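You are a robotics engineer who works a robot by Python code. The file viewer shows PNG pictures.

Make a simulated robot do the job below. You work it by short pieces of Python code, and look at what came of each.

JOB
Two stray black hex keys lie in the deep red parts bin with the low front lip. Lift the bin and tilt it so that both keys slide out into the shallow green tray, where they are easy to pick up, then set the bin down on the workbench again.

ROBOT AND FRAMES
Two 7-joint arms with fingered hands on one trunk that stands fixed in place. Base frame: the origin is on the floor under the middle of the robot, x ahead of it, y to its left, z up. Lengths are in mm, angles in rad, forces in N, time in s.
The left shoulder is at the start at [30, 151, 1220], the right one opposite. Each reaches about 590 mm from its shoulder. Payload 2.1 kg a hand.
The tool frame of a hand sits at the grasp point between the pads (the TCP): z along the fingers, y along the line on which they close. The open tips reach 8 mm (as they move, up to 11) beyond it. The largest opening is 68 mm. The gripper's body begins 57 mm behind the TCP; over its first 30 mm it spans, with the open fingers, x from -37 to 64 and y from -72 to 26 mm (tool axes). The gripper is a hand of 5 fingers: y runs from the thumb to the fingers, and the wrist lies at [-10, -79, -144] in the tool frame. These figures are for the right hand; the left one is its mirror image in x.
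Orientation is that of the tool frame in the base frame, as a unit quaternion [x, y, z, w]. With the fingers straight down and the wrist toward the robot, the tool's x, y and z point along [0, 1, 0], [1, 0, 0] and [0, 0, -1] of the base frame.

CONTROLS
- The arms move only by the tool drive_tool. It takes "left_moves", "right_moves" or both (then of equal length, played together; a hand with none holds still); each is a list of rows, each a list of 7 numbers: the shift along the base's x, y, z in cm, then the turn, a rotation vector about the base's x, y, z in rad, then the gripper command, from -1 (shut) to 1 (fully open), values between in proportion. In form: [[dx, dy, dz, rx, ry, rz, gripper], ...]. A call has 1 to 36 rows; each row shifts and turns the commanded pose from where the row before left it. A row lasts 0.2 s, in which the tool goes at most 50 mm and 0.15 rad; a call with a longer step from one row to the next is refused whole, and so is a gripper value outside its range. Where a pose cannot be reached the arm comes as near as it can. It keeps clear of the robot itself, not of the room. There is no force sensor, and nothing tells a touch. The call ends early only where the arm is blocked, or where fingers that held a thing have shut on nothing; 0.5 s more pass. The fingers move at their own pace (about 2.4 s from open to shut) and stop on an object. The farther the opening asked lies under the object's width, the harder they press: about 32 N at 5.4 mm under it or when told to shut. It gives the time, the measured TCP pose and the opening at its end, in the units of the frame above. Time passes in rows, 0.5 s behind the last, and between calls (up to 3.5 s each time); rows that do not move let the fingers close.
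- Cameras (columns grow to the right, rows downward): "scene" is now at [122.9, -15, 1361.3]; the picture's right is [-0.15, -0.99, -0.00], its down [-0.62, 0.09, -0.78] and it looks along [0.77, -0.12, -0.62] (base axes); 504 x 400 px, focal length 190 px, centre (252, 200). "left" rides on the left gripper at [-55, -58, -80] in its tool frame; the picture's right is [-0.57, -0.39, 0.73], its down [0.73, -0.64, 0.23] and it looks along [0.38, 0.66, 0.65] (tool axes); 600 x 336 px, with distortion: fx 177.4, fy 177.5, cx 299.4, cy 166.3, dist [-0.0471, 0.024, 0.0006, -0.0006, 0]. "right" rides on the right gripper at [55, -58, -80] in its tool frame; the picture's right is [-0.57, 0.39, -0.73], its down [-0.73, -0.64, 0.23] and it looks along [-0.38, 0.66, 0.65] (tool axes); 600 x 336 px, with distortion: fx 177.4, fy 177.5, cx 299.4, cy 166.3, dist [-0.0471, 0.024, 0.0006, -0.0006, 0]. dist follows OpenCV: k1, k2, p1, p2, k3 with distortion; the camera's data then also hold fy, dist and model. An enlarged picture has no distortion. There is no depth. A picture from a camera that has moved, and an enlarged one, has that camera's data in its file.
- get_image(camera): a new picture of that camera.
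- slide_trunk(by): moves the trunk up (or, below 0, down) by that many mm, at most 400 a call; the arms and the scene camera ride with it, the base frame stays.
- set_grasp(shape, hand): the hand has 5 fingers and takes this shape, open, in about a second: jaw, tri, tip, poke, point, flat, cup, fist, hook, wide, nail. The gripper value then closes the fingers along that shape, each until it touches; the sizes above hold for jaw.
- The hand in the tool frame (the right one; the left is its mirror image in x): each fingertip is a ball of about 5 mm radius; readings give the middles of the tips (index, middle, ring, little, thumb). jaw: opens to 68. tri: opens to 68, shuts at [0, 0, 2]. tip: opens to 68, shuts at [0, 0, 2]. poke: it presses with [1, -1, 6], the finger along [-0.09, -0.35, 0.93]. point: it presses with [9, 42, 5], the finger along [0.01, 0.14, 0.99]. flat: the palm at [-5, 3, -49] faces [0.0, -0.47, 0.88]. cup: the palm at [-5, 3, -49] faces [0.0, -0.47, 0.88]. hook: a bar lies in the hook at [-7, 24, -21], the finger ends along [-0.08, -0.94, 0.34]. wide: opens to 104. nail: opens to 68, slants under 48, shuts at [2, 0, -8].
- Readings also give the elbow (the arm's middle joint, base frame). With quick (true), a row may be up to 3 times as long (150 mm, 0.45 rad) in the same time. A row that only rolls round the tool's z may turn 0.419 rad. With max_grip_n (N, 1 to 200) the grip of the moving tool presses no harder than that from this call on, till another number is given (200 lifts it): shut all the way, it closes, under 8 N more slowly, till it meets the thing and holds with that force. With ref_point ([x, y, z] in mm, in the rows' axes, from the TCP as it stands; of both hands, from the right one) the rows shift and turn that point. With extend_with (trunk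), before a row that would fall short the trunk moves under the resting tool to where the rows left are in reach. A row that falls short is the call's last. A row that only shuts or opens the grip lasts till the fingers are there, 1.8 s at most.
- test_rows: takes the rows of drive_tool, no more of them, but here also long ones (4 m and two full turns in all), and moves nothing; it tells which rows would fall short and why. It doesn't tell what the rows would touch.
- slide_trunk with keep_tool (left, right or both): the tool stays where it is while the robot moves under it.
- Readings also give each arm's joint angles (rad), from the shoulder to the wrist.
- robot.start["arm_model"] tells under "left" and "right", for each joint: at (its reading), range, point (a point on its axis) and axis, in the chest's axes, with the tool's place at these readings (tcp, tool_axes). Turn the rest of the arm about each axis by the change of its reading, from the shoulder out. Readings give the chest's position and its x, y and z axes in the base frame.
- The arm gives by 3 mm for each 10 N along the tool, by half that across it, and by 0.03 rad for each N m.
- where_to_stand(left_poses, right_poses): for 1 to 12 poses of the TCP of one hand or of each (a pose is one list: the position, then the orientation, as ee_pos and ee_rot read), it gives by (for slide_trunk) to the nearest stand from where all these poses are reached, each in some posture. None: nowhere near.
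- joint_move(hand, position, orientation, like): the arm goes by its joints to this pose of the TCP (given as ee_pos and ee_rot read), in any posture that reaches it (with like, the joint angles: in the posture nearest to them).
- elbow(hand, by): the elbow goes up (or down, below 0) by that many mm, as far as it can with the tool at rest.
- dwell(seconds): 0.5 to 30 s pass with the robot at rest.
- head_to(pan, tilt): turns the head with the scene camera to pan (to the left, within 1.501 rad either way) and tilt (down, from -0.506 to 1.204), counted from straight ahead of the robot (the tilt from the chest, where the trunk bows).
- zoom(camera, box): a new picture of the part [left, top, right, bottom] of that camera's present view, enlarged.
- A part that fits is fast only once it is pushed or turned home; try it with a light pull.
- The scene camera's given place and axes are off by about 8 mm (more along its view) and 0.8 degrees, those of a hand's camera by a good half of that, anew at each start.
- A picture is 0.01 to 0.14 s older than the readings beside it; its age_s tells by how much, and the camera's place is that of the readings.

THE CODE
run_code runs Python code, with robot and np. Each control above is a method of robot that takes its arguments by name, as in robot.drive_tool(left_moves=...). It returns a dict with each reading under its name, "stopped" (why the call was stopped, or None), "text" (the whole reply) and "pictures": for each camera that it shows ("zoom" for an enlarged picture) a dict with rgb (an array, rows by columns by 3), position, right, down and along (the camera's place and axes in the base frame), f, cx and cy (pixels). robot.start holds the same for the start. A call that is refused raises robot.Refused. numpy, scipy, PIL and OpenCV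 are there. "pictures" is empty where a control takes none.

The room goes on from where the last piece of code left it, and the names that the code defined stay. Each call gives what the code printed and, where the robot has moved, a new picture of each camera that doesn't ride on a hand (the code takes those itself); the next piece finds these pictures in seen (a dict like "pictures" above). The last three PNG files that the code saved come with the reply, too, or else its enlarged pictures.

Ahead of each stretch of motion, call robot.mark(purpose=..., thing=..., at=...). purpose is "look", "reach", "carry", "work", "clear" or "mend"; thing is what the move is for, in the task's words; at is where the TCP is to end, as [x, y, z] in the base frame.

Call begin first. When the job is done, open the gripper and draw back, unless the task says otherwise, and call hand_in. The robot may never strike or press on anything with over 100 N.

Request:
begin()

```text
The code runs in /workdir/runs/start0.
time: 0.0
left_ee_pos: [405.3, 89.7, 1267.9]
left_ee_rot: [0.707, 0.707, 0.001, 0.0]
left_grip_width: 67.6
left_shape: jaw
left_fingertips: [[-3.9, 38.1, 1.5], [7.8, 38.8, 2.7], [17.8, 38.6, -0.1], [27.6, 37.4, -11.6], [-0.2, -39.8, 0.8]]
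left_joint angles: [1.71, 0.328, -0.726, 1.415, 0.878, -2.026, 0.689]
left_elbow: [235.2, 205.4, 1259.9]
right_ee_pos: [369.4, -190.5, 1248.8]
right_ee_rot: [0.707, 0.707, -0.001, -0.001]
right_grip_width: 67.8
right_shape: jaw
right_fingertips: [[3.5, 38.1, 1.4], [-7.3, 39.3, 2.9], [-17.6, 39.1, -0.5], [-27.7, 37.3, -12.2], [-0.2, -39.2, 1.1]]
right_joint angles: [1.639, 0.817, -0.75, 1.726, -1.955, 1.939, -2.478]
right_elbow: [190.1, -296.2, 1241.7]
trunk travel left (down, up): [-460.0, 444.0]
chest position: [15.6, -0.8, 1220.5]
chest axes: [[0.9989, -0.0002, -0.0479], [0.0002, 1.0, 0.0008], [0.0479, -0.0008, 0.9989]]
head pan, tilt: [-0.148, 0.668]
at 0 s; pictures: scene
```

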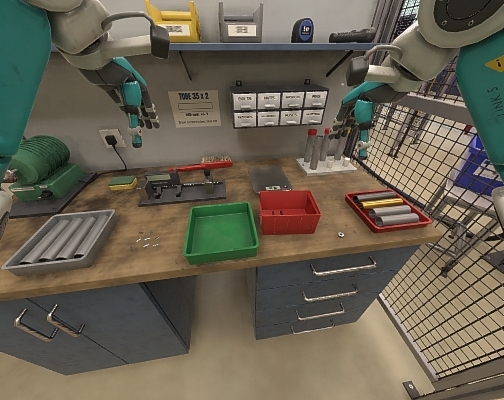

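```python
print(robot.start.keys())
import json
print(robot.start['arm_model'])
sc=robot.start['pictures']['scene']
print({k:v for k,v in sc.items() if k!='rgb'})
z=robot.zoom(camera='scene',box=[170,160,340,295])
print(z['text'])
zz=z['pictures']['zoom']
print({k:v for k,v in zz.items() if k!='rgb'}, zz['rgb'].shape)
z2=robot.zoom(camera='scene',box=[248,178,332,245])
zz2=z2['pictures']['zoom']
print({k:v for k,v in zz2.items() if k!='rgb'}, zz2['rgb'].shape)
```

```text
dict_keys(['stopped', 'text', 'time', 'left_ee_pos', 'left_ee_rot', 'left_grip_width', 'left_shape', 'left_fingertips', 'left_joint angles', 'left_elbow', 'right_ee_pos', 'right_ee_rot', 'right_grip_width', 'right_shape', 'right_fingertips', 'right_joint angles', 'right_elbow', 'trunk travel left (down, up)', 'chest position', 'chest axes', 'head pan, tilt', 'pictures', 'arm_model'])
{'left': {'at': [1.70972, 0.32812, -0.72641, 1.41459, 0.87842, -2.02598, 0.68853], 'range': [[-1.15192, 2.96706], [-0.40143, 2.56563], [-2.56563, 2.56563], [0.03491, 2.51327], [-2.86234, 2.86234], [-2.00713, 2.00713], [-3.00197, 3.00197]], 'point': [[14.3, 92.6, 0.0], [14.3, 151.8, 0.0], [75.7, 172.9, 8.8], [221.6, 206.2, 49.1], [260.8, 180.0, 99.9], [294.9, 101.8, 207.2], [330.3, 101.8, 165.0]], 'axis': [[0.0, -1.0, 0.0008], [-0.1431, 0.0007, 0.9897], [-0.9369, -0.3223, -0.1353], [0.3335, -0.7081, -0.6224], [-0.2492, 0.5704, -0.7826], [-0.4869, -0.7723, -0.4079], [-0.6423, 0.0002, 0.7664]], 'slides': [False, False, False, False, False, False, False], 'tcp': [381.5, 91.8, 67.6], 'tool_axes': [[-0.0001, 1.0, -0.0004], [0.9987, 0.0001, 0.0517], [0.0517, -0.0004, -0.9987]]}, 'right': {'at': [1.63869, 0.81699, -0.75119, 1.72596, -1.95459, 1.93958, -2.47889], 'range': [[-1.15192, 2.96706], [-0.40143, 2.56563], [-2.56563, 2.56563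], [0.03491, 2.51327], [-2.86234, 2.86234], [-2.00713, 2.00713], [-3.00197, 3.00197]], 'point': [[14.3, -90.8, 0.1], [14.3, -149.9, 0.2], [59.1, -197.7, 3.5], [174.7, -297.3, 30.5], [215.0, -276.7, 83.0], [260.5, -197.9, 185.6], [295.9, -197.9, 143.4]], 'axis': [[0.0, -1.0, 0.0008], [0.0725, -0.0008, -0.9974], [0.6826, -0.729, 0.0502], [-0.581, -0.4998, 0.6424], [0.3325, 0.5747, 0.7478], [-0.4713, 0.788, -0.3961], [0.6422, -0.0013, -0.7666]], 'slides': [False, False, False, False, False, False, False], 'tcp': [347.1, -188.2, 46.0], 'tool_axes': [[0.0005, 1.0, -0.0013], [0.9987, -0.0004, 0.0515], [0.0515, -0.0013, -0.9987]]}}
{'position': array([ 122.9,  -15. , 1361.3]), 'right': array([-1.477e-01, -9.890e-01, -1.000e-04]), 'down': array([-0.6165,  0.0921, -0.7819]), 'along': array([ 0.7733, -0.1154, -0.6234]), 'f': 189.5, 'cx': 252.0, 'cy': 200.0, 'age_s': 0.026}
2.96 times; it has an f, cx and cy of its own
{'position': array([ 122.9,  -15. , 1361.3]), 'right': array([-1.477e-01, -9.890e-01, -1.000e-04]), 'down': array([-0.6165,  0.0921, -0.7819]), 'along': array([ 0.7733, -0.1154, -0.6234]), 'f': 561.6, 'cx': 243.1, 'cy': 118.5, 'age_s': 0.026} (400, 504, 3)
{'position': array([ 122.9,  -15. , 1361.3]), 'right': array([-1.477e-01, -9.890e-01, -1.000e-04]), 'down': array([-0.6165,  0.0921, -0.7819]), 'along': array([ 0.7733, -0.1154, -0.6234]), 'f': 1131.6, 'cx': 25.1, 'cy': 131.3, 'age_s': 0.026} (400, 504, 3)
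at 0 s; pictures: 002_zoom.png, 003_zoom.png
```

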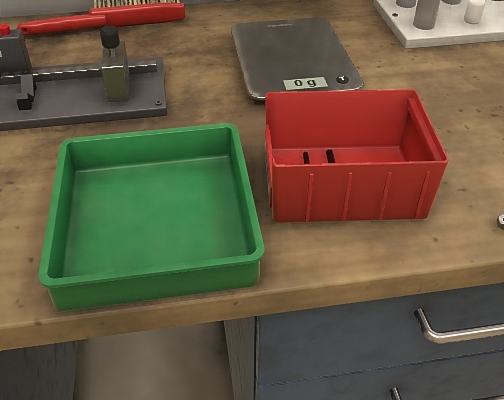

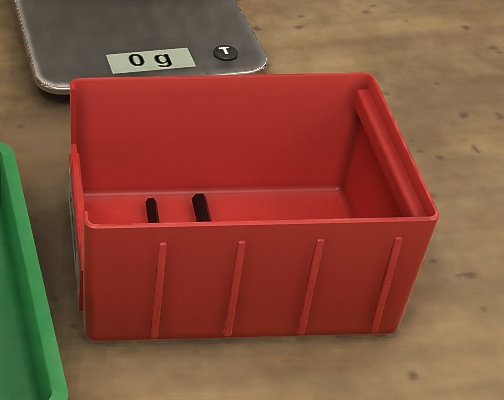

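```python
from PIL import Image
import cv2
P={}
P['scene0']=sc; P['z1']=zz; P['z2']=zz2
for c in ['left','right']:
    r=robot.get_image(camera=c); p=r['pictures'][c]; P[c+'0']=p
    print({k:v for k,v in p.items() if k!='rgb'})
    Image.fromarray(p['rgb']).resize((1200,672),Image.LANCZOS).save(c+'0.png')
```

```text
{'position': array([ 347.2,   34.3, 1348.5]), 'right': array([-0.3878, -0.5659, -0.7275]), 'down': array([-0.6405,  0.7331, -0.2289]), 'along': array([ 0.6629,  0.3773, -0.6468]), 'f': 177.4, 'cx': 299.4, 'cy': 166.3, 'fy': 177.5, 'dist': array([-0.0471,  0.024 ,  0.0006, -0.0006,  0.    ]), 'model': 'radial', 'age_s': 0.045}
{'position': array([ 312.3, -135.1, 1328.4]), 'right': array([ 0.3865, -0.567 ,  0.7274]), 'down': array([-0.6411, -0.7321, -0.23  ]), 'along': array([ 0.663 , -0.3774, -0.6465]), 'f': 177.4, 'cx': 299.4, 'cy': 166.3, 'fy': 177.5, 'dist': array([-0.0471,  0.024 ,  0.0006, -0.0006,  0.    ]), 'model': 'radial', 'age_s': 0.036}
at 0 s; pictures: left0.png, right0.png
```

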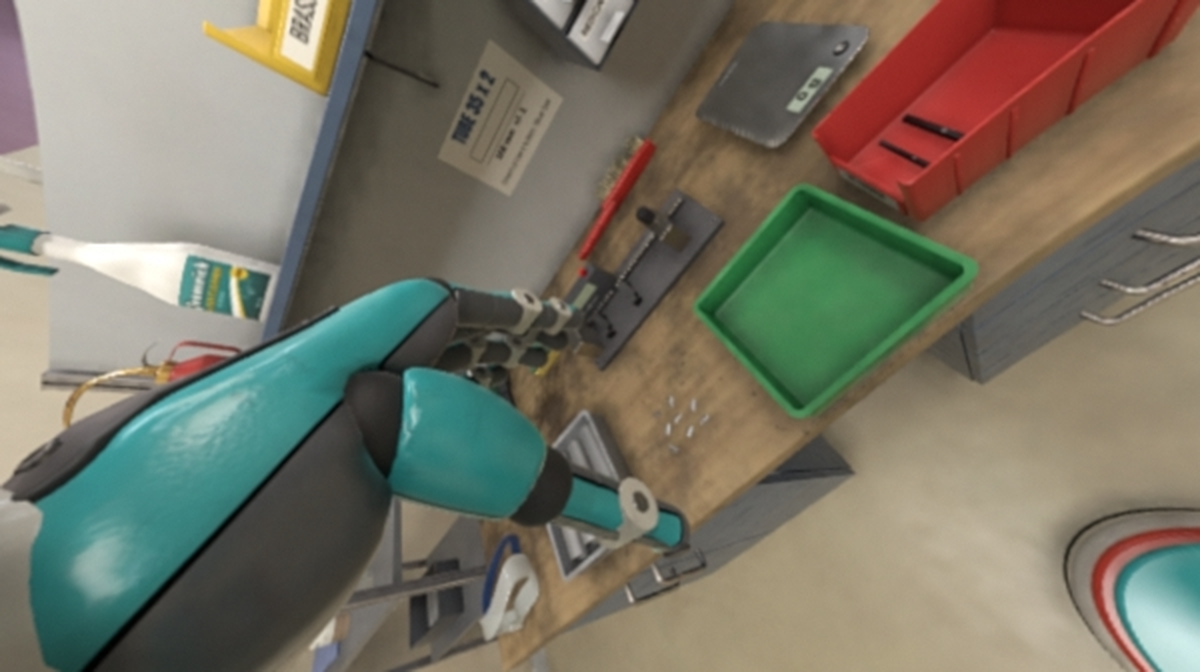

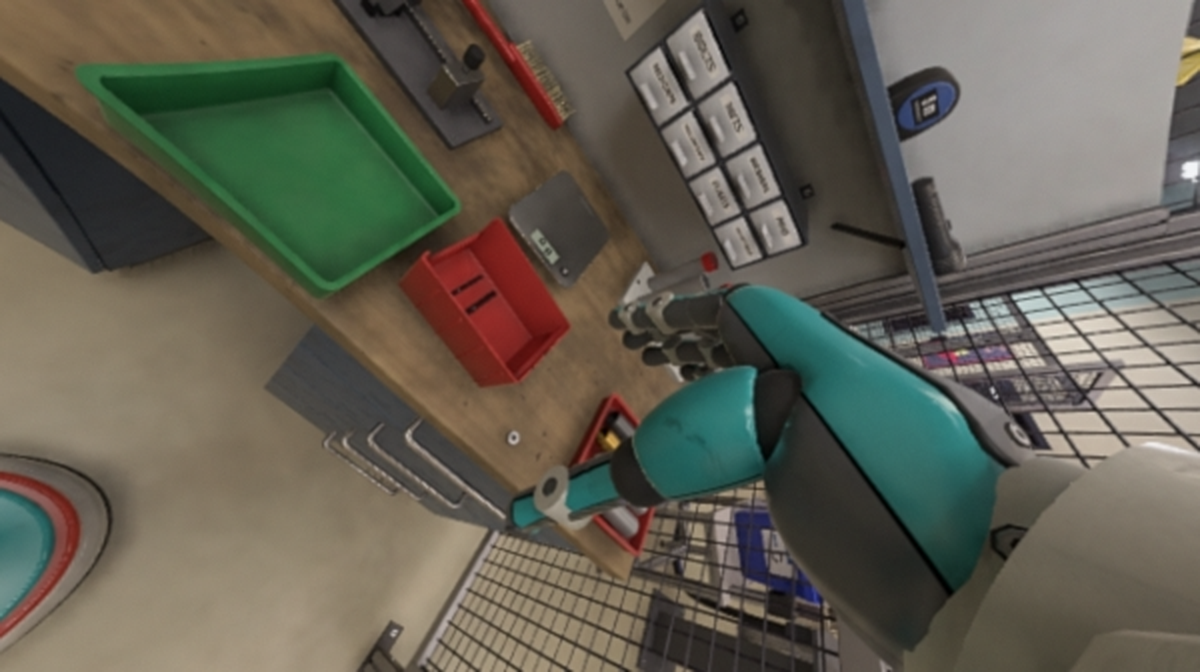

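```python
def zm(cam,box,name,scale=2):
    r=robot.zoom(camera=cam,box=box); p=r['pictures']['zoom']; P[name]=p
    im=Image.fromarray(p['rgb']); im=im.resize((im.width*scale,im.height*scale),Image.LANCZOS); im.save(name+'.png')
    print(name,{k:v for k,v in p.items() if k!='rgb'},p['rgb'].shape)
    return p
zm('right',[170,100,340,200],'rz1')
zm('left',[390,0,600,120],'lz1')
zm('right',[20,10,270,160],'rz2')
```

```text
rz1 {'position': array([ 312.3, -135.1, 1328.4]), 'right': array([ 0.3865, -0.567 ,  0.7274]), 'down': array([-0.6411, -0.7321, -0.23  ]), 'along': array([ 0.663 , -0.3774, -0.6465]), 'f': 577.2, 'cx': 448.1, 'cy': 220.4, 'age_s': 0.036} (332, 600, 3)
lz1 {'position': array([ 347.2,   34.3, 1348.5]), 'right': array([-0.3878, -0.5659, -0.7275]), 'down': array([-0.6405,  0.7331, -0.2289]), 'along': array([ 0.6629,  0.3773, -0.6468]), 'f': 467.9, 'cx': -200.7, 'cy': 449.2, 'age_s': 0.045} (332, 600, 3)
rz2 {'position': array([ 312.3, -135.1, 1328.4]), 'right': array([ 0.3865, -0.567 ,  0.7274]), 'down': array([-0.6411, -0.7321, -0.23  ]), 'along': array([ 0.663 , -0.3774, -0.6465]), 'f': 383.1, 'cx': 625.8, 'cy': 345.5, 'age_s': 0.036} (332, 600, 3)
at 0 s; pictures: rz1.png, lz1.png, rz2.png
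```

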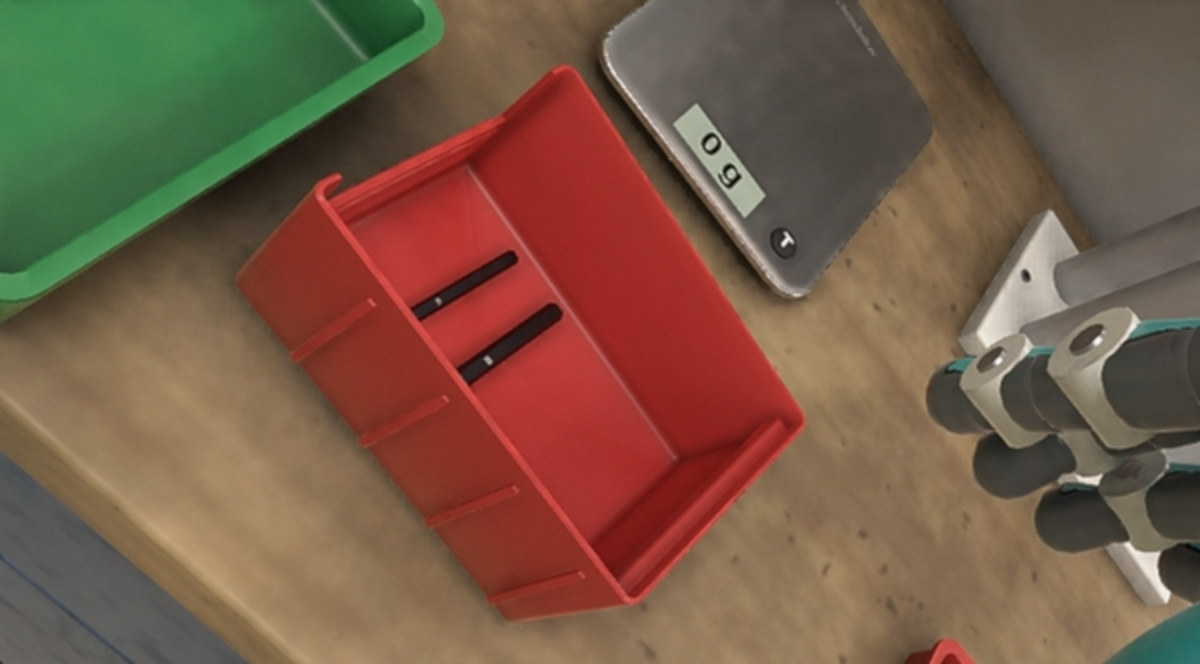

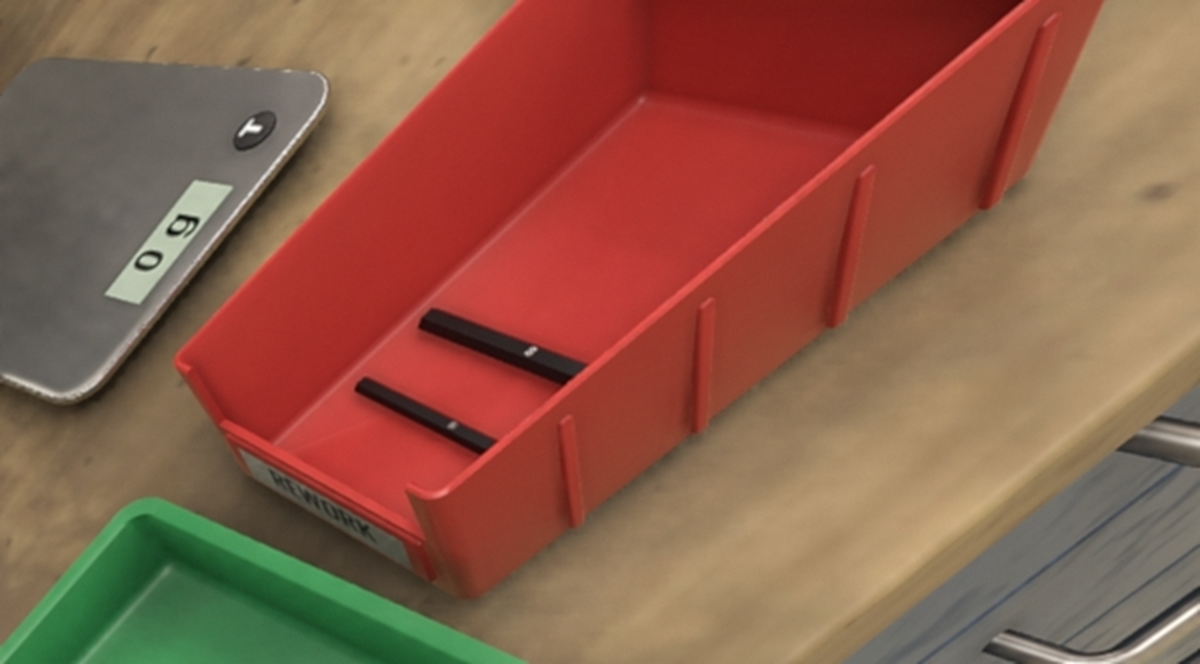

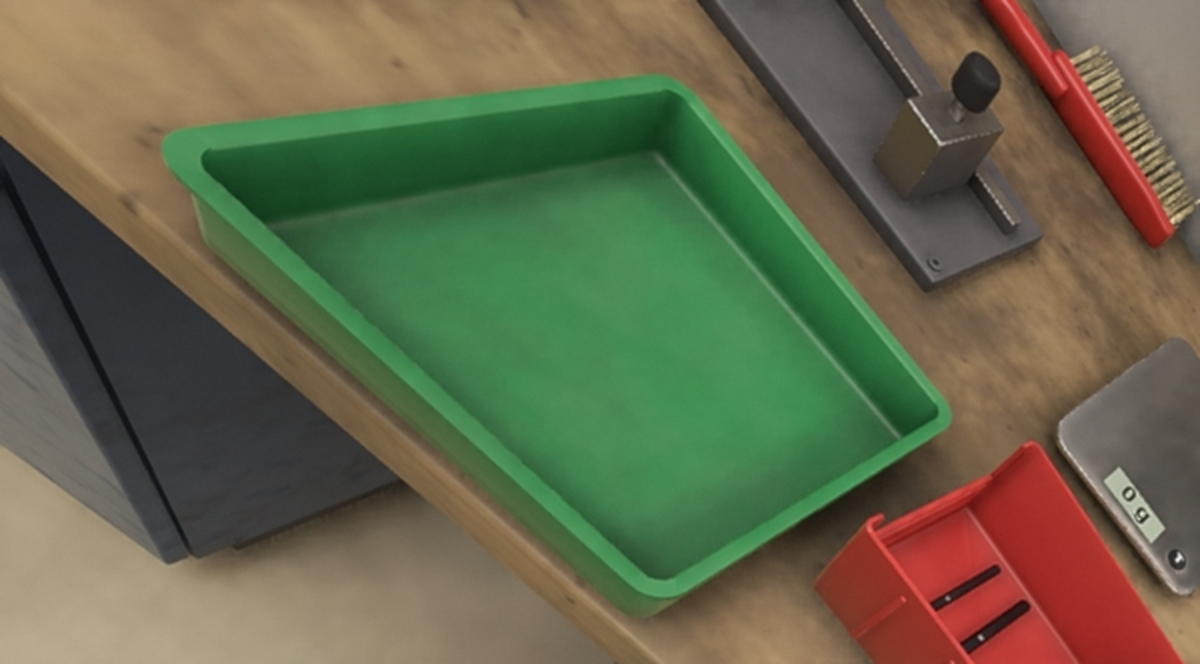

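```python
def ray(p,u,v):
    if 'dist' in p:
        K=np.array([[p['f'],0,p['cx']],[0,p['fy'],p['cy']],[0,0,1]])
        x,y=cv2.undistortPoints(np.array([[[u,v]]],float),K,np.array(p['dist'],float))[0,0]
    else:
        x=(u-p['cx'])/p['f']; y=(v-p['cy'])/p['f']
    d=np.array(p['along'])+x*np.array(p['right'])+y*np.array(p['down'])
    return np.array(p['position'],float),d/np.linalg.norm(d)
def proj(p,X):
    X=np.asarray(X,float); d=X-np.array(p['position'])
    c=np.stack([d@np.array(p['right']),d@np.array(p['down']),d@np.array(p['along'])],-1)
    x=c[...,0]/c[...,2]; y=c[...,1]/c[...,2]
    if 'dist' in p:
        k1,k2,p1,p2,k3=p['dist']; r2=x*x+y*y; s=1+k1*r2+k2*r2*r2+k3*r2**3
        x,y=x*s+2*p1*x*y+p2*(r2+2*x*x), y*s+p1*(r2+2*y*y)+2*p2*x*y
    return np.stack([p['cx']+p['f']*x,p['cy']+p.get('fy',p['f'])*y],-1)
def tri(obs):
    A=np.zeros((3,3)); b=np.zeros(3); rs=[]
    for n,u,v in obs:
        o,d=ray(P[n],u,v); M=np.eye(3)-np.outer(d,d); A+=M; b+=M@o; rs.append((o,M))
    X=np.linalg.solve(A,b)
    return X,[round(float(np.linalg.norm(M@(X-o))),1) for o,M in rs]
def onz(n,u,v,z):
    o,d=ray(P[n],u,v); return o+d*(z-o[2])/d[2]
np.set_printoptions(precision=1,suppress=True)
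pts={
'top near front':[('z2',86,226),('rz1',317/2,190/2),('lz1',428/2,496/2)],
'top far front':[('z2',72,79),('rz1',566/2,66/2),('lz1',177/2,360/2)],
'top near back':[('z2',438,219),('rz1',632/2,603/2)],
'top far back':[('z2',369,73),('rz1',805/2,421/2)],
'bot near front':[('z2',88,340),('rz1',236/2,281/2),('lz1',470/2,598/2)],
'bot near back':[('z2',396,333),('rz1',508/2,620/2),('lz1',1022/2,180/2)],
'rib1 top':[('z2',163,243),('rz1',372/2,301/2),('lz1',566/2,419/2)],
'rib2 top':[('z2',241,241),('rz1',445/2,399/2),('lz1',708/2,300/2)],
'rib3 top':[('z2',320,239),('rz1',515/2,489/2),('lz1',868/2,168/2)],
'rib4 top':[('z2',399,238),('rz1',582/2,575/2),('lz1',1054/2,17/2)],
'key1 end':[('z2',151,200),('rz1',514/2,257/2),('lz1',360/2,385/2)],
'key2 end':[('z2',198,196),('rz1',558/2,311/2),('lz1',425/2,319/2)],
'T':[('z2',225,51),('rz1',784/2,242/2),('lz1',254/2,130/2)],
'lip far':[('z2',74,150),('rz1',500/2,120/2),('lz1',224/2,424/2)],
'floor far back':[('z2',340,188),('rz1',677/2,459/2),('lz1',643/2,96/2)],
}
for k,o in pts.items(): print(k,*tri(o))
zm('scene',[178,195,266,272],'z3')
zm('left',[335,80,500,215],'lz2')
```

```text
top near front [ 544.4 -109.9  956.3] [1.3, 2.8, 1.6]
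top far front [ 667.7 -124.7  960.4] [1.0, 2.5, 1.5]
top near back [ 526.9 -293.8  951.3] [2.8, 2.8]
top far back [ 655.3 -307.7  953.9] [1.8, 1.8]
bot near front [ 545.8 -114.1  865.7] [1.8, 4.3, 2.6]
bot near back [ 522.1 -285.6  868.7] [3.3, 5.2, 3.1]
rib1 top [ 533.9 -148.2  948.8] [1.6, 3.9, 2.4]
rib2 top [ 528.3 -188.7  949.9] [1.6, 3.2, 1.7]
rib3 top [ 523.  -229.   950.6] [1.9, 3.4, 1.6]
rib4 top [ 518.  -269.8  950.4] [2.1, 3.8, 1.8]
key1 end [ 649.4 -174.6  872. ] [1.6, 3.8, 2.6]
key2 end [ 647.2 -205.5  873.3] [1.3, 3.7, 2.6]
T [ 788.  -263.3  885.7] [1.8, 3.5, 1.8]
lip far [ 662.9 -125.9  910.4] [2.5, 4.1, 1.7]
floor far back [ 642.8 -298.7  872.8] [2.5, 4.0, 1.6]
z3 {'position': array([ 122.9,  -15. , 1361.3]), 'right': array([-0.1, -1. , -0. ]), 'down': array([-0.6,  0.1, -0.8]), 'along': array([ 0.8, -0.1, -0.6]), 'f': 984.6, 'cx': 407.8, 'cy': 26.0, 'age_s': 0.026} (400, 504, 3)
lz2 {'position': array([ 347.2,   34.3, 1348.5]), 'right': array([-0.4, -0.6, -0.7]), 'down': array([-0.6,  0.7, -0.2]), 'along': array([ 0.7,  0.4, -0.6]), 'f': 427.1, 'cx': 10.0, 'cy': 212.5, 'age_s': 0.045} (332, 600, 3)
at 0 s; pictures: z3.png, lz2.png
```

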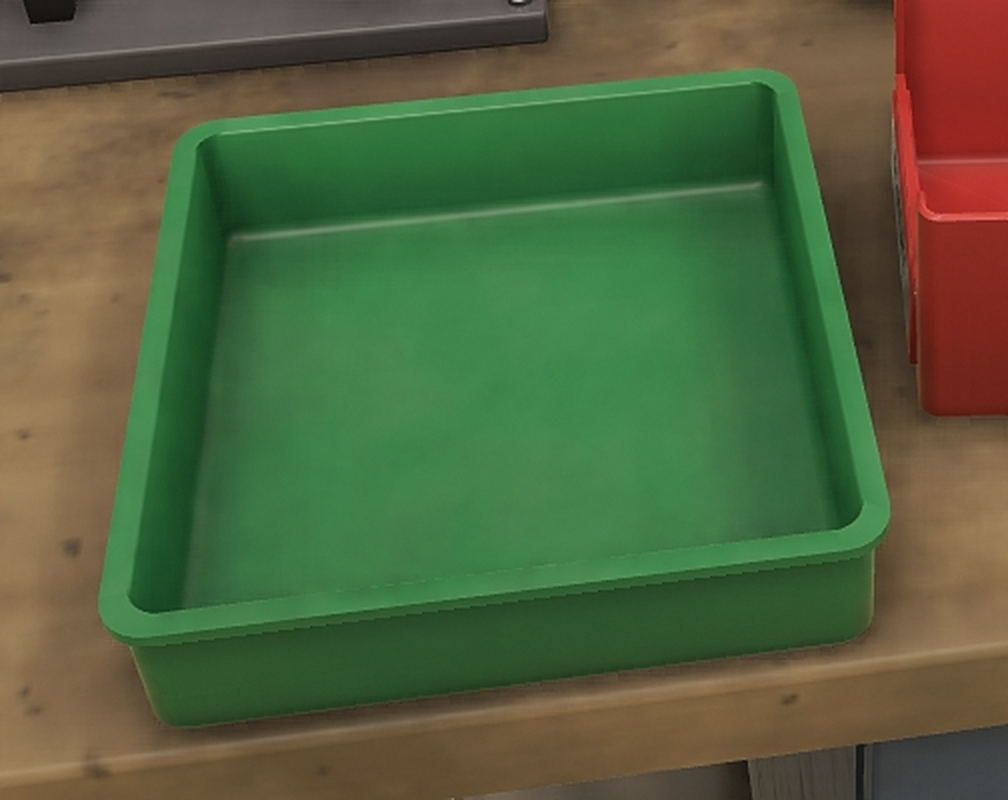

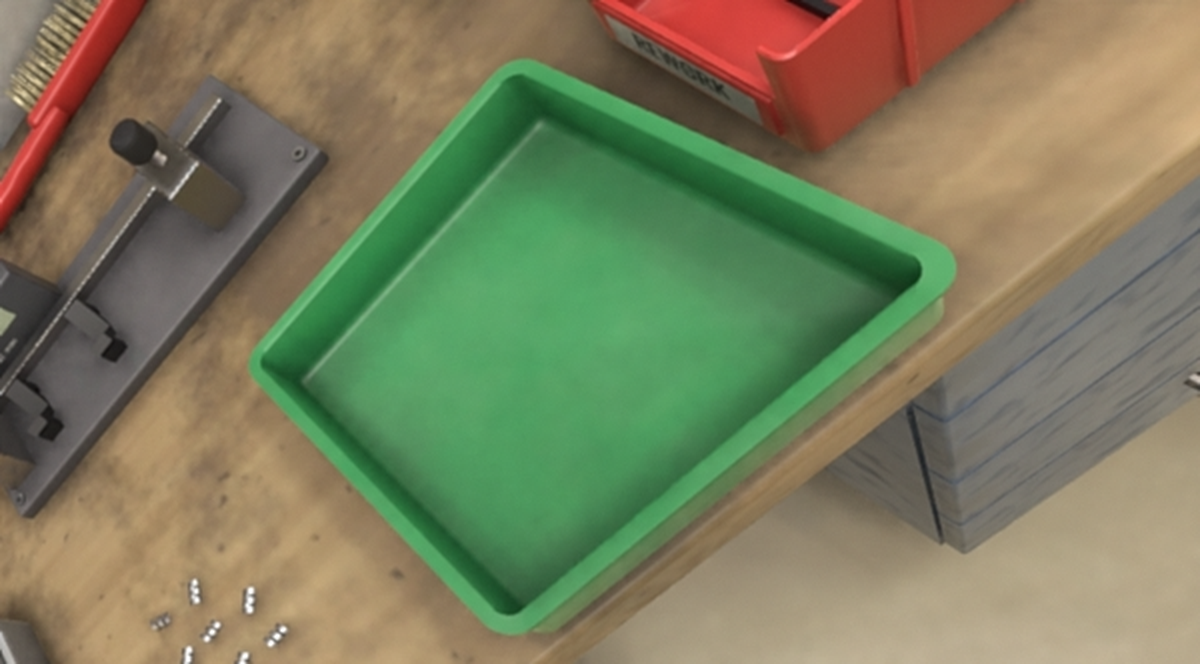

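```python
pts.update({
'tray in far right':[('z3',770/2,85/2),('rz2',936/2,413/2),('lz2',521/2,75/2)],
'tray in far left':[('z3',201/2,140/2),('rz2',672/2,92/2),('lz2',262/2,363/2)],
'tray in near left':[('z3',137/2,608/2),('rz2',204/2,154/2),('lz2',510/2,613/2)],
'tray in near right':[('z3',857/2,521/2),('rz2',660/2,579/2),('lz2',920/2,270/2)],
'tray floor far right':[('z3',765/2,184/2),('rz2',900/2,438/2),('lz2',541/2,120/2)],
'tray floor far left':[('z3',230/2,238/2),('rz2',657/2,153/2),('lz2',305/2,381/2)],
'screw':[('rz2',935/2,264/2),('lz2',298/2,153/2),('z1',157,103)],
'knot':[('rz2',571/2,599/2),('lz2',913/2,378/2),('z3',790/2,698/2)],
})
for k,o in pts.items():
    if k.startswith(('tray','screw','knot')): print(k,*tri(o))
# shelf
r=robot.zoom(camera='scene',box=[280,0,420,110]);P['zs']=r['pictures']['zoom']
Image.fromarray(P['scene0']['rgb']).resize((1512,1200),Image.LANCZOS).save('s0.png')
```

```text
tray in far right [655.4 -77.8 920.5] [1.2, 3.9, 2.7]
tray in far left [664.3 119.7 911.9] [0.6, 3.9, 3.4]
tray in near left [468.4 117.8 915.6] [1.8, 6.3, 4.7]
tray in near right [467.6 -77.1 916.3] [1.8, 5.1, 3.5]
tray floor far right [658.1 -74.2 873.1] [2.9, 4.5, 1.8]
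tray floor far left [663.2 117.5 866.7] [1.4, 5.5, 4.2]
screw [784.7  11.4 873.3] [4.0, 2.6, 1.8]
knot [454.7 -56.  855.3] [5.7, 3.9, 2.0]
at 0 s; pictures: s0.png
```

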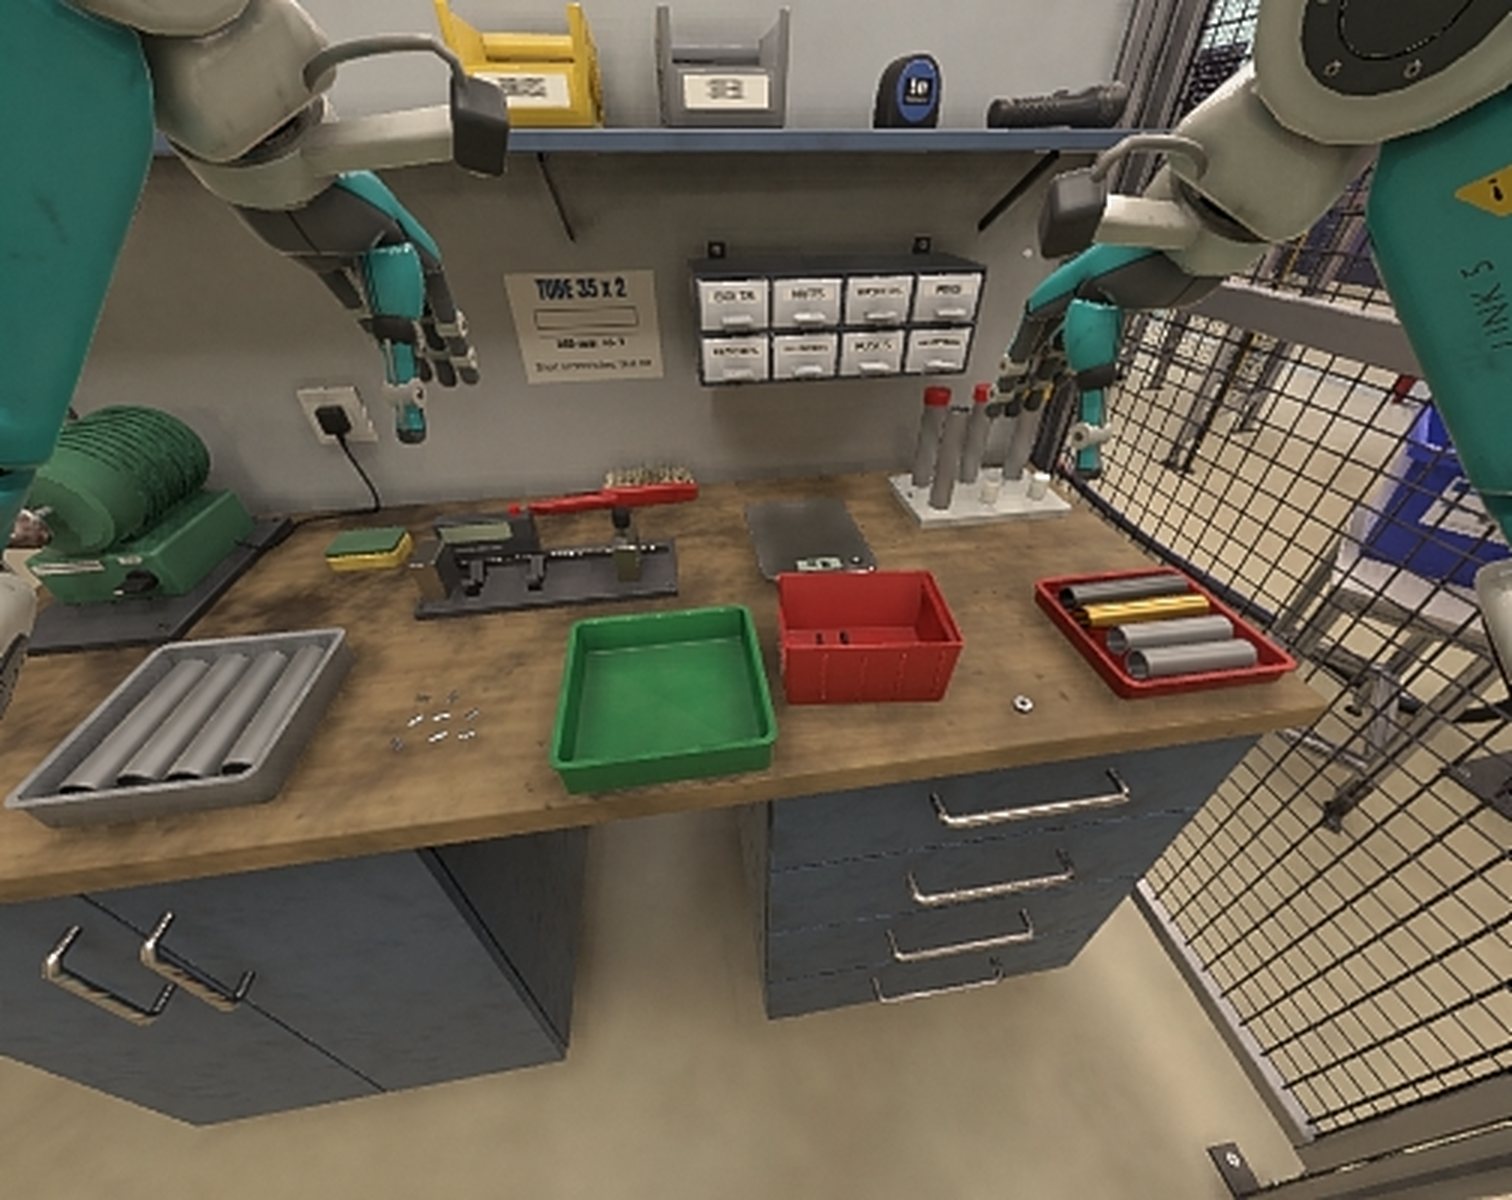

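```python
from scipy.spatial.transform import Rotation as Ro
from scipy.optimize import least_squares
camof=lambda n: 0 if n[0] in 'zs' else (1 if n[0]=='r' else 2)
def adj(p,e):
    q=dict(p); R=Ro.from_rotvec(e[3:]).as_matrix()
    q['position']=np.array(p['position'])+e[:3]
    for k in ['right','down','along']: q[k]=R@np.array(p[k])
    return q
names=list(pts); X0=np.array([tri(pts[k])[0] for k in names])
groups=[['top near front','top far front','top near back','top far back'],['rib1 top','rib2 top','rib3 top','rib4 top'],['tray in far right','tray in far left','tray in near left','tray in near right'],['tray floor far right','tray floor far left','floor far back'],['bot near front','bot near back']]
def res(v):
    E=v[:18].reshape(3,6); X=v[18:].reshape(-1,3); r=[]
    for i,k in enumerate(names):
        for n,u,w in pts[k]:
            p=adj(P[n],E[camof(n)]); r+=list((proj(p,X[i])-[u,w])/p['f']*600/(1.0 if k.startswith(('rib','T','key','knot')) else 2.0))
    for c in range(3):
        s=1 if c==0 else .55
        r+=list(E[c,:3]/(5*s))+list(E[c,3:]/(0.009*s))
    for g in groups:
        z=np.array([X[names.index(k),2] for k in g]); r+=list((z-z.mean())/0.7)
    return np.array(r)
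s=least_squares(res,np.r_[np.zeros(18),X0.ravel()],x_scale=np.r_[np.tile([1,1,1,.002,.002,.002],3),np.ones(X0.size)],loss='soft_l1')
E=s.x[:18].reshape(3,6); XA=dict(zip(names,s.x[18:].reshape(-1,3)))
print(E[:,:3],np.degrees(E[:,3:]))
for k in names: print(k,XA[k])
R0=np.array([[0,1,0],[1,0,0],[0,0,-1.]]).T
Rz=lambda a:Ro.from_euler('z',a,degrees=True).as_matrix()
Rx=lambda a:Ro.from_euler('x',a,degrees=True).as_matrix()
Ry=lambda a:Ro.from_euler('y',a,degrees=True).as_matrix()
pose=lambda p,R:[float(x) for x in list(p)+list(Ro.from_matrix(R).as_quat())]
for phi in [0,15,30]:
    g=pose([533,-208,932],Rz(-7)@Rx(phi)@R0)
    print(phi,robot.where_to_stand(right_poses=[g])['text'])
```

```text
[[ 1.7 -0.1 -1.7]
 [-3.5 -0.3  3.1]
 [ 2.1  0.4 -1.9]] [[ 0.2 -0.1 -0.1]
 [-0.1  0.4  0.2]
 [ 0.1 -0.2 -0.1]]
top near front [ 544.3 -109.1  956. ]
top far front [ 670.9 -124.9  956.1]
top near back [ 521.3 -290.8  956. ]
top far back [ 650.5 -305.6  956. ]
bot near front [ 546.4 -113.8  863.3]
bot near back [ 524.  -286.5  863.3]
rib1 top [ 535.  -147.9  946. ]
rib2 top [ 530.  -189.3  946.1]
rib3 top [ 525.2 -230.2  946.1]
rib4 top [ 520.1 -271.3  946. ]
key1 end [ 651.4 -174.6  868.1]
key2 end [ 649.6 -206.   868.8]
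T [ 790.7 -263.9  882.5]
lip far [ 662.6 -125.1  910.4]
floor far back [ 644.3 -298.9  870.3]
tray in far right [657.6 -77.3 916.7]
tray in far left [659.3 118.4 916.6]
tray in near left [467.4 118.1 916.7]
tray in near right [467.1 -76.3 916.5]
tray floor far right [659.4 -73.2 870.4]
tray floor far left [659.6 116.8 870.4]
screw [780.6  11.6 876.3]
knot [454.4 -55.3 854.4]
0 by: None
15 by: None
30 by: None
at 0 s; pictures: scene
```

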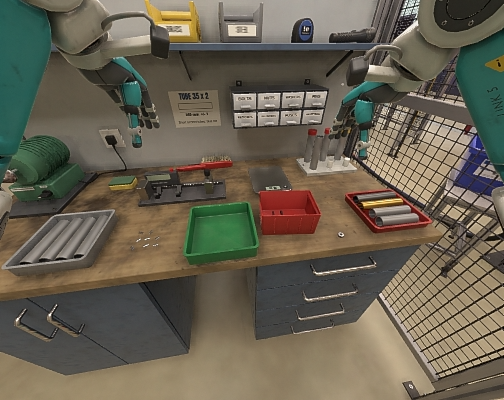

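```python
for x in [400,440,470,490,500,510,520]:
    g=pose([x,-208,932],Rz(-7)@R0)
    r=robot.where_to_stand(right_poses=[g]); print(x,r['text'])
r=robot.test_rows(right_moves=[[16.0,-1.8,-25,0,0,-0.12,1],[0,0,-6.5,0,0,0,1]]); print(r['text'])
for pit in [5,10,15,20,30]:
    g=pose([531,-208,932],Rz(-7)@Ry(-pit)@R0)
    print('pitch',pit,robot.where_to_stand(right_poses=[g])['text'])
```

```text
400 by: 0.0
440 by: -100.0
470 by: -200.0
490 by: -200.0
500 by: -200.0
510 by: -200.0
520 by: -200.0
right hand would fall short: row 1, 2 (row 1: joint 7 at its end (1 is at the shoulder); short by 8.0 mm and 0.0 rad; the last pose is in reach with the trunk moved by -100.0 mm; with extend_with the robot looks for a place from which the rows are in reach)
right fingertips at the last pose, as now bent (base frame): [[566.0, -208.0, 932.0], [566.0, -219.0, 931.0], [565.0, -230.0, 934.0], [562.0, -239.0, 946.0], [490.0, -202.0, 933.0]]
pitch 5 by: -200.0
pitch 10 by: -200.0
pitch 15 by: -200.0
pitch 20 by: -200.0
pitch 30 by: -200.0
at 0 s; pictures: scene
```

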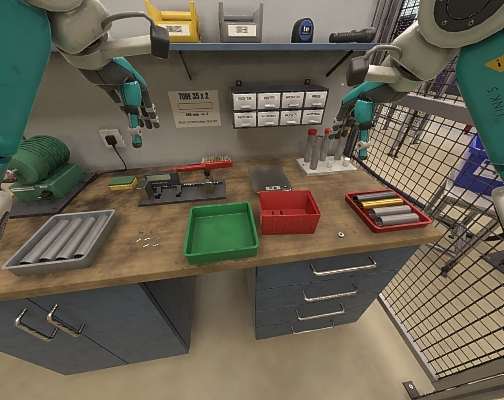

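```python
AM=robot.start['arm_model']
def rotm(a,t):
    K=np.array([[0,-a[2],a[1]],[a[2],0,-a[0]],[-a[1],a[0],0]]); return np.eye(3)+np.sin(t)*K+(1-np.cos(t))*K@K
_M={h:{k:np.array(AM[h][k],float) for k in ['at','range','point','axis','tcp','tool_axes']} for h in AM}
for h in _M: _M[h]['axis']/=np.linalg.norm(_M[h]['axis'],axis=1)[:,None]
def fk(q,cp,cR,h='right'):
    m=_M[h]; R=cR.copy(); t=np.array(cp,float); ps=[];ax=[]
    for i in range(7):
        ps.append(R@m['point'][i]+t); ax.append(R@m['axis'][i])
        Ri=rotm(m['axis'][i],q[i]-m['at'][i]); t=t+R@(m['point'][i]-Ri@m['point'][i]); R=R@Ri
    return R@m['tcp']+t,R@m['tool_axes'].T,np.array(ps),np.array(ax)
cp0=np.array(robot.start['chest position']); cR0=np.array(robot.start['chest axes']).T
q0=np.array(robot.start['right_joint angles'])
p,R,ps,ax=fk(q0,cp0,cR0); print(p,np.round(R,3).tolist()); print(ps)
print(np.linalg.norm(ps[3]-ps[1]),np.linalg.norm(ps[5]-ps[3]))
for e in [0.035,0.2,0.3,0.4,0.6,0.8]:
    q=q0.copy(); q[3]=e; _,_,ps,_=fk(q,cp0,cR0); print(e,np.linalg.norm(ps[5]-ps[1]))
# envelope
Rt=Ry(-45)@R0
for zw in [1500,1350,1220,1120,1020,920,820,720,620]:
    lo,hi=300,700;last=None
    for _ in range(7):
        xw=(lo+hi)/2
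        g=pose(np.array([xw,-151,zw])-Rt@np.array([-10,-79,-144]),Rt)
        r=robot.where_to_stand(right_poses=[g])
        if r['by'] is None: hi=xw
        else: lo=xw; last=r['by']
    print(zw,lo,last)
```

```text
[ 364.6 -189.1 1250.1] [[0.001, 1.0, 0.005], [1.0, -0.001, 0.001], [0.001, 0.005, -1.0]]
[[  29.9  -91.6 1219.8]
 [  29.9 -150.7 1219.9]
 [  74.8 -198.5 1221. ]
 [ 191.5 -298.2 1242.4]
 [ 234.2 -277.7 1293. ]
 [ 284.5 -199.  1393.5]
 [ 317.9 -199.  1349.7]]
219.94844538953996 203.22562385695707
0.035 420.9467123710775
0.2 423.08966588657785
0.3 422.99001469620663
0.4 421.83473022009866
0.6 416.37148527513176
0.8 406.7547452762006
1500 418.75 300.0
1350 425.0 100.0
1220 431.25 0.0
1120 437.5 -100.0
1020 450.0 -200.0
920 468.75 -400.0
820 481.25 -400.0
720 471.875 -400.0
620 431.25 -400.0
at 0 s; pictures: scene
```

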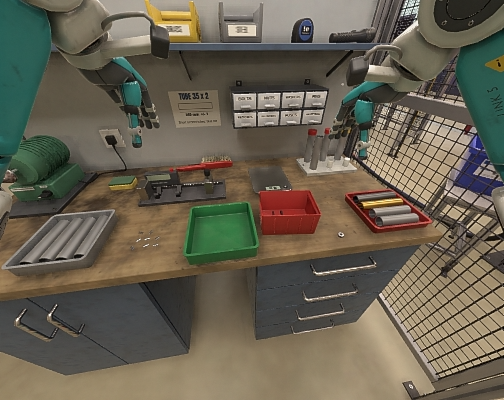

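```python
m=_M['right']; LO,HI=m['range'][:,0],m['range'][:,1]
def chest(by):
    pit=np.degrees(0.048)+(-by)/200*2.5
    return cp0+np.array([np.interp(-by,[0,100,200,400],[0,7,18,49]),0,by]),Ry(pit)
def ik(p,R,qs,cp,cR,lim=True,it=100,center=0.0,qref=None):
    q=np.array(qs,float)
    for k in range(it):
        pp,RR,ps,ax=fk(q,cp,cR)
        e=np.r_[(p-pp)/200,Ro.from_matrix(R@RR.T).as_rotvec()]
        J=np.vstack([np.cross(ax,pp-ps).T/200,ax.T])
        Ji=J.T@np.linalg.inv(J@J.T+1e-3*np.eye(6))
        dq=Ji@e
        if center and k<it-15:
            g=np.exp(-(q-LO)*4)-np.exp(-(HI-q)*4)
            n=np.linalg.svd(J)[2][-1]; dq+=center*n*(n@g)
        elif np.linalg.norm(e)<1e-4: break
        dq*=min(1,0.3/max(1e-9,np.abs(dq).max())); q=q+dq
        if lim: q=np.clip(q,LO,HI)
    return q,np.linalg.norm(e),ps
# bin frame: x from near wall to far wall, y toward the lip, z up; origin bottom centre
ZB=866.; YAW=-6.9
C=np.mean([XA[k] for k in groups[0]],0); C[2]=ZB; print(C)
RB0=Rz(YAW)
for k in names[:15]: print(k,RB0.T@(XA[k]-C))
LIP=np.array([0,90,44.]); TRAY=np.array([563,21,917.])
def grasp_local(phi,pit,y=-6,z=66): return np.array([-64.,y,z]),Ry(-pit)@Rx(phi)@R0
for phi in [0,20]:
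  gl,GR=grasp_local(phi,4)
  for br,qs in [('now',q0),('flip',np.array([1.2,.5,-.75,1.2,1.0,-1.0,.3]))]:
    cp,cR=chest(-180)
    q,e,ps=ik(C+RB0@gl,RB0@GR,qs,cp,cR,center=.3); print(phi,br,'grasp',np.round(q,2).tolist(),round(e,3),ps[3])
    for psi in [20,40,60,80,100]:
        RB=Rz(psi)@Rx(-125); o=TRAY+[0,0,25]-RB@LIP
        q2,e,ps=ik(o+RB@gl,RB@GR,q,cp,cR,center=.3); print('    ',psi,np.round(q2,2).tolist(),round(e,3),ps[3],ps[5])
```

```text
[ 596.7 -207.6  866. ]
top near front [-63.9  91.4  90. ]
top far front [63.6 91.  90.1]
top near back [-64.9 -91.6  90. ]
top far back [ 65.2 -90.8  90. ]
bot near front [-61.3  87.1  -2.7]
bot near back [-62.8 -87.1  -2.7]
rib1 top [-68.5  51.8  80. ]
rib2 top [-68.4  10.2  80.1]
rib3 top [-68.3 -31.1  80.1]
rib4 top [-68.5 -72.5  80. ]
key1 end [50.3 39.3  2.1]
key2 end [52.3  8.   2.8]
T [199.3 -32.6  16.5]
lip far [55.5 89.8 44.4]
floor far back [ 58.1 -84.9   4.3]
0 now grasp [1.77, 0.55, -1.67, 0.88, -1.82, 0.97, -2.6] 0.0 [ 243.7 -244.2 1060. ]
     20 [-1.15, -0.4, -2.57, 0.03, -2.86, -2.01, 1.29] 4.46 [-146.1  -52.7  994.7] [-320.6   17.2  917.5]
     40 [1.94, -0.39, -2.57, 1.27, -2.86, 1.65, -2.65] 0.007 [ 240.3  -54.8 1075.3] [322.   70.2 937.4]
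     60 [2.16, -0.32, -2.57, 1.69, -2.86, 1.64, -2.17] 0.368 [ 233.8  -69.6 1119.5] [287.1  35.8 954.2]
     80 [2.3, -0.4, -2.57, 1.92, -2.86, 1.69, -1.6] 0.884 [ 214.4  -52.6 1140.6] [248.8  29.5 957.9]
     100 [2.29, -0.4, -2.57, 1.92, -2.86, 1.8, -1.13] 1.335 [ 215.8  -52.6 1138.4] [246.   28.5 954.5]
0 flip grasp [1.53, 0.51, -1.08, 0.88, 0.91, -1.17, 0.43] 0.0 [ 247.  -238.3 1027.4]
     20 [1.33, -0.4, -1.61, 0.03, -0.73, -1.31, -0.02] 0.827 [226.7 -42.1 977.7] [410.4  20.  916.9]
     40 [1.17, -0.05, -1.38, 1.27, -0.98, -1.33, -0.35] 0.0 [ 239.7 -116.   941.9] [322.5  69.6 936.9]
     60 [1.22, 0.35, -1.47, 1.65, -0.94, -1.07, -0.13] 0.0 [ 240.8 -202.   951.8] [320.4 -15.6 936.9]
     80 [1.27, 0.61, -1.49, 1.64, -1.31, -0.69, 0.49] 0.0 [ 225.6 -255.8  969. ] [347.6 -96.4 936.9]
     100 [1.45, 0.63, -1.7, 1.26, -2.08, -0.81, 1.6] 0.0 [ 232.2 -259.3  997. ] [ 400.8 -163.1  936.9]
20 now grasp [1.62, 0.64, -1.37, 0.82, -1.62, 0.91, -2.78] 0.0 [ 235.7 -261.4 1038.3]
     20 [1.57, -0.4, -2.22, 0.22, -2.79, 1.46, -3.0] 0.697 [ 238.2  -46.7 1017. ] [400.1  69.8 978.1]
     40 [2.03, -0.3, -2.34, 1.36, -2.69, 1.55, -2.63] 0.0 [ 240.7  -68.1 1098.6] [311.5  83.8 983.7]
     60 [2.29, -0.19, -2.57, 1.8, -2.86, 1.39, -2.14] 0.115 [ 228.5  -96.6 1149.1] [297.4   7.8 989. ]
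     80 [1.5, 0.7, -1.6, 2.06, -2.86, 0.88, -3.0] 0.958 [ 226.3 -273.1 1011.6] [291.7 -81.5 994.3]
     100 [1.19, 0.71, -1.09, 1.51, -2.86, -0.23, -3.0] 0.929 [ 212.3 -276.4  970. ] [ 382.  -166.3  989.5]
20 flip grasp [1.44, 0.57, -0.87, 0.82, 1.16, -1.08, 0.32] 0.0 [ 239.2 -252.3 1015.1]
     20 [1.46, -0.4, -1.61, 0.03, -0.34, -1.15, 0.05] 0.893 [ 233.1  -42.  1001.8] [423.2  20.1 965.5]
     40 [1.29, -0.08, -1.37, 1.36, -0.58, -1.5, -0.31] 0.0 [ 249.1 -108.8  967. ] [311.5  83.9 983.6]
     60 [1.33, 0.35, -1.44, 1.79, -0.46, -1.2, -0.21] 0.0 [ 249.5 -201.1  974. ] [305.1  -5.9 983.6]
     80 [1.31, 0.66, -1.37, 1.84, -0.52, -0.6, -0.01] 0.0 [ 223.6 -265.7  980.4] [329.9 -92.5 983.6]
     100 [1.11, 0.67, -0.97, 1.5, -0.45, 0.24, -0.13] 0.0 [ 210.7 -269.9  956. ] [ 382.8 -165.3  983.6]
at 0 s; pictures: none, as the robot has not moved
```

```python
zm('scene',[310,35,430,170],'zhr')
zm('scene',[50,0,190,160],'zhl')
# shelf edge and bracket
print(tri([('scene0',980/3,228/3),('right0',834/2,226/2)]))
print(tri([('scene0',918/3,88/3),('right0',928/2,103/2)]))
print(tri([('scene0',520/3,90/3),('left0',302/2,22/2)]))
print('washer',tri([('scene0',1023/3,704/3),('right0',514/2,438/2)]))
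for uv in [(1040,582),(1120,688),(1295,662)]: print(onz('scene0',uv[0]/3,uv[1]/3,895))
```

```text
zhr {'position': array([ 122.9,  -15. , 1361.3]), 'right': array([-0.1, -1. , -0. ]), 'down': array([-0.6,  0.1, -0.8]), 'along': array([ 0.8, -0.1, -0.6]), 'f': 561.6, 'cx': -97.6, 'cy': 488.9, 'age_s': 0.026} (400, 504, 3)
zhl {'position': array([ 122.9,  -15. , 1361.3]), 'right': array([-0.1, -1. , -0. ]), 'down': array([-0.6,  0.1, -0.8]), 'along': array([ 0.8, -0.1, -0.6]), 'f': 473.8, 'cx': 582.0, 'cy': 500.0, 'age_s': 0.026} (400, 504, 3)
(array([1034. , -478. , 1272.4]), [3.1, 3.1])
(array([ 943.5, -321.7, 1413.2]), [0.6, 0.6])
(array([ 834.1,   96.1, 1402.2]), [2.3, 2.3])
washer (array([ 509.8, -379.4,  861.1]), [3.1, 3.1])
[ 682.9 -492.   895. ]
[ 488.2 -475.   895. ]
[ 495.3 -701.2  895. ]
at 0 s; pictures: zhr.png, zhl.png
```

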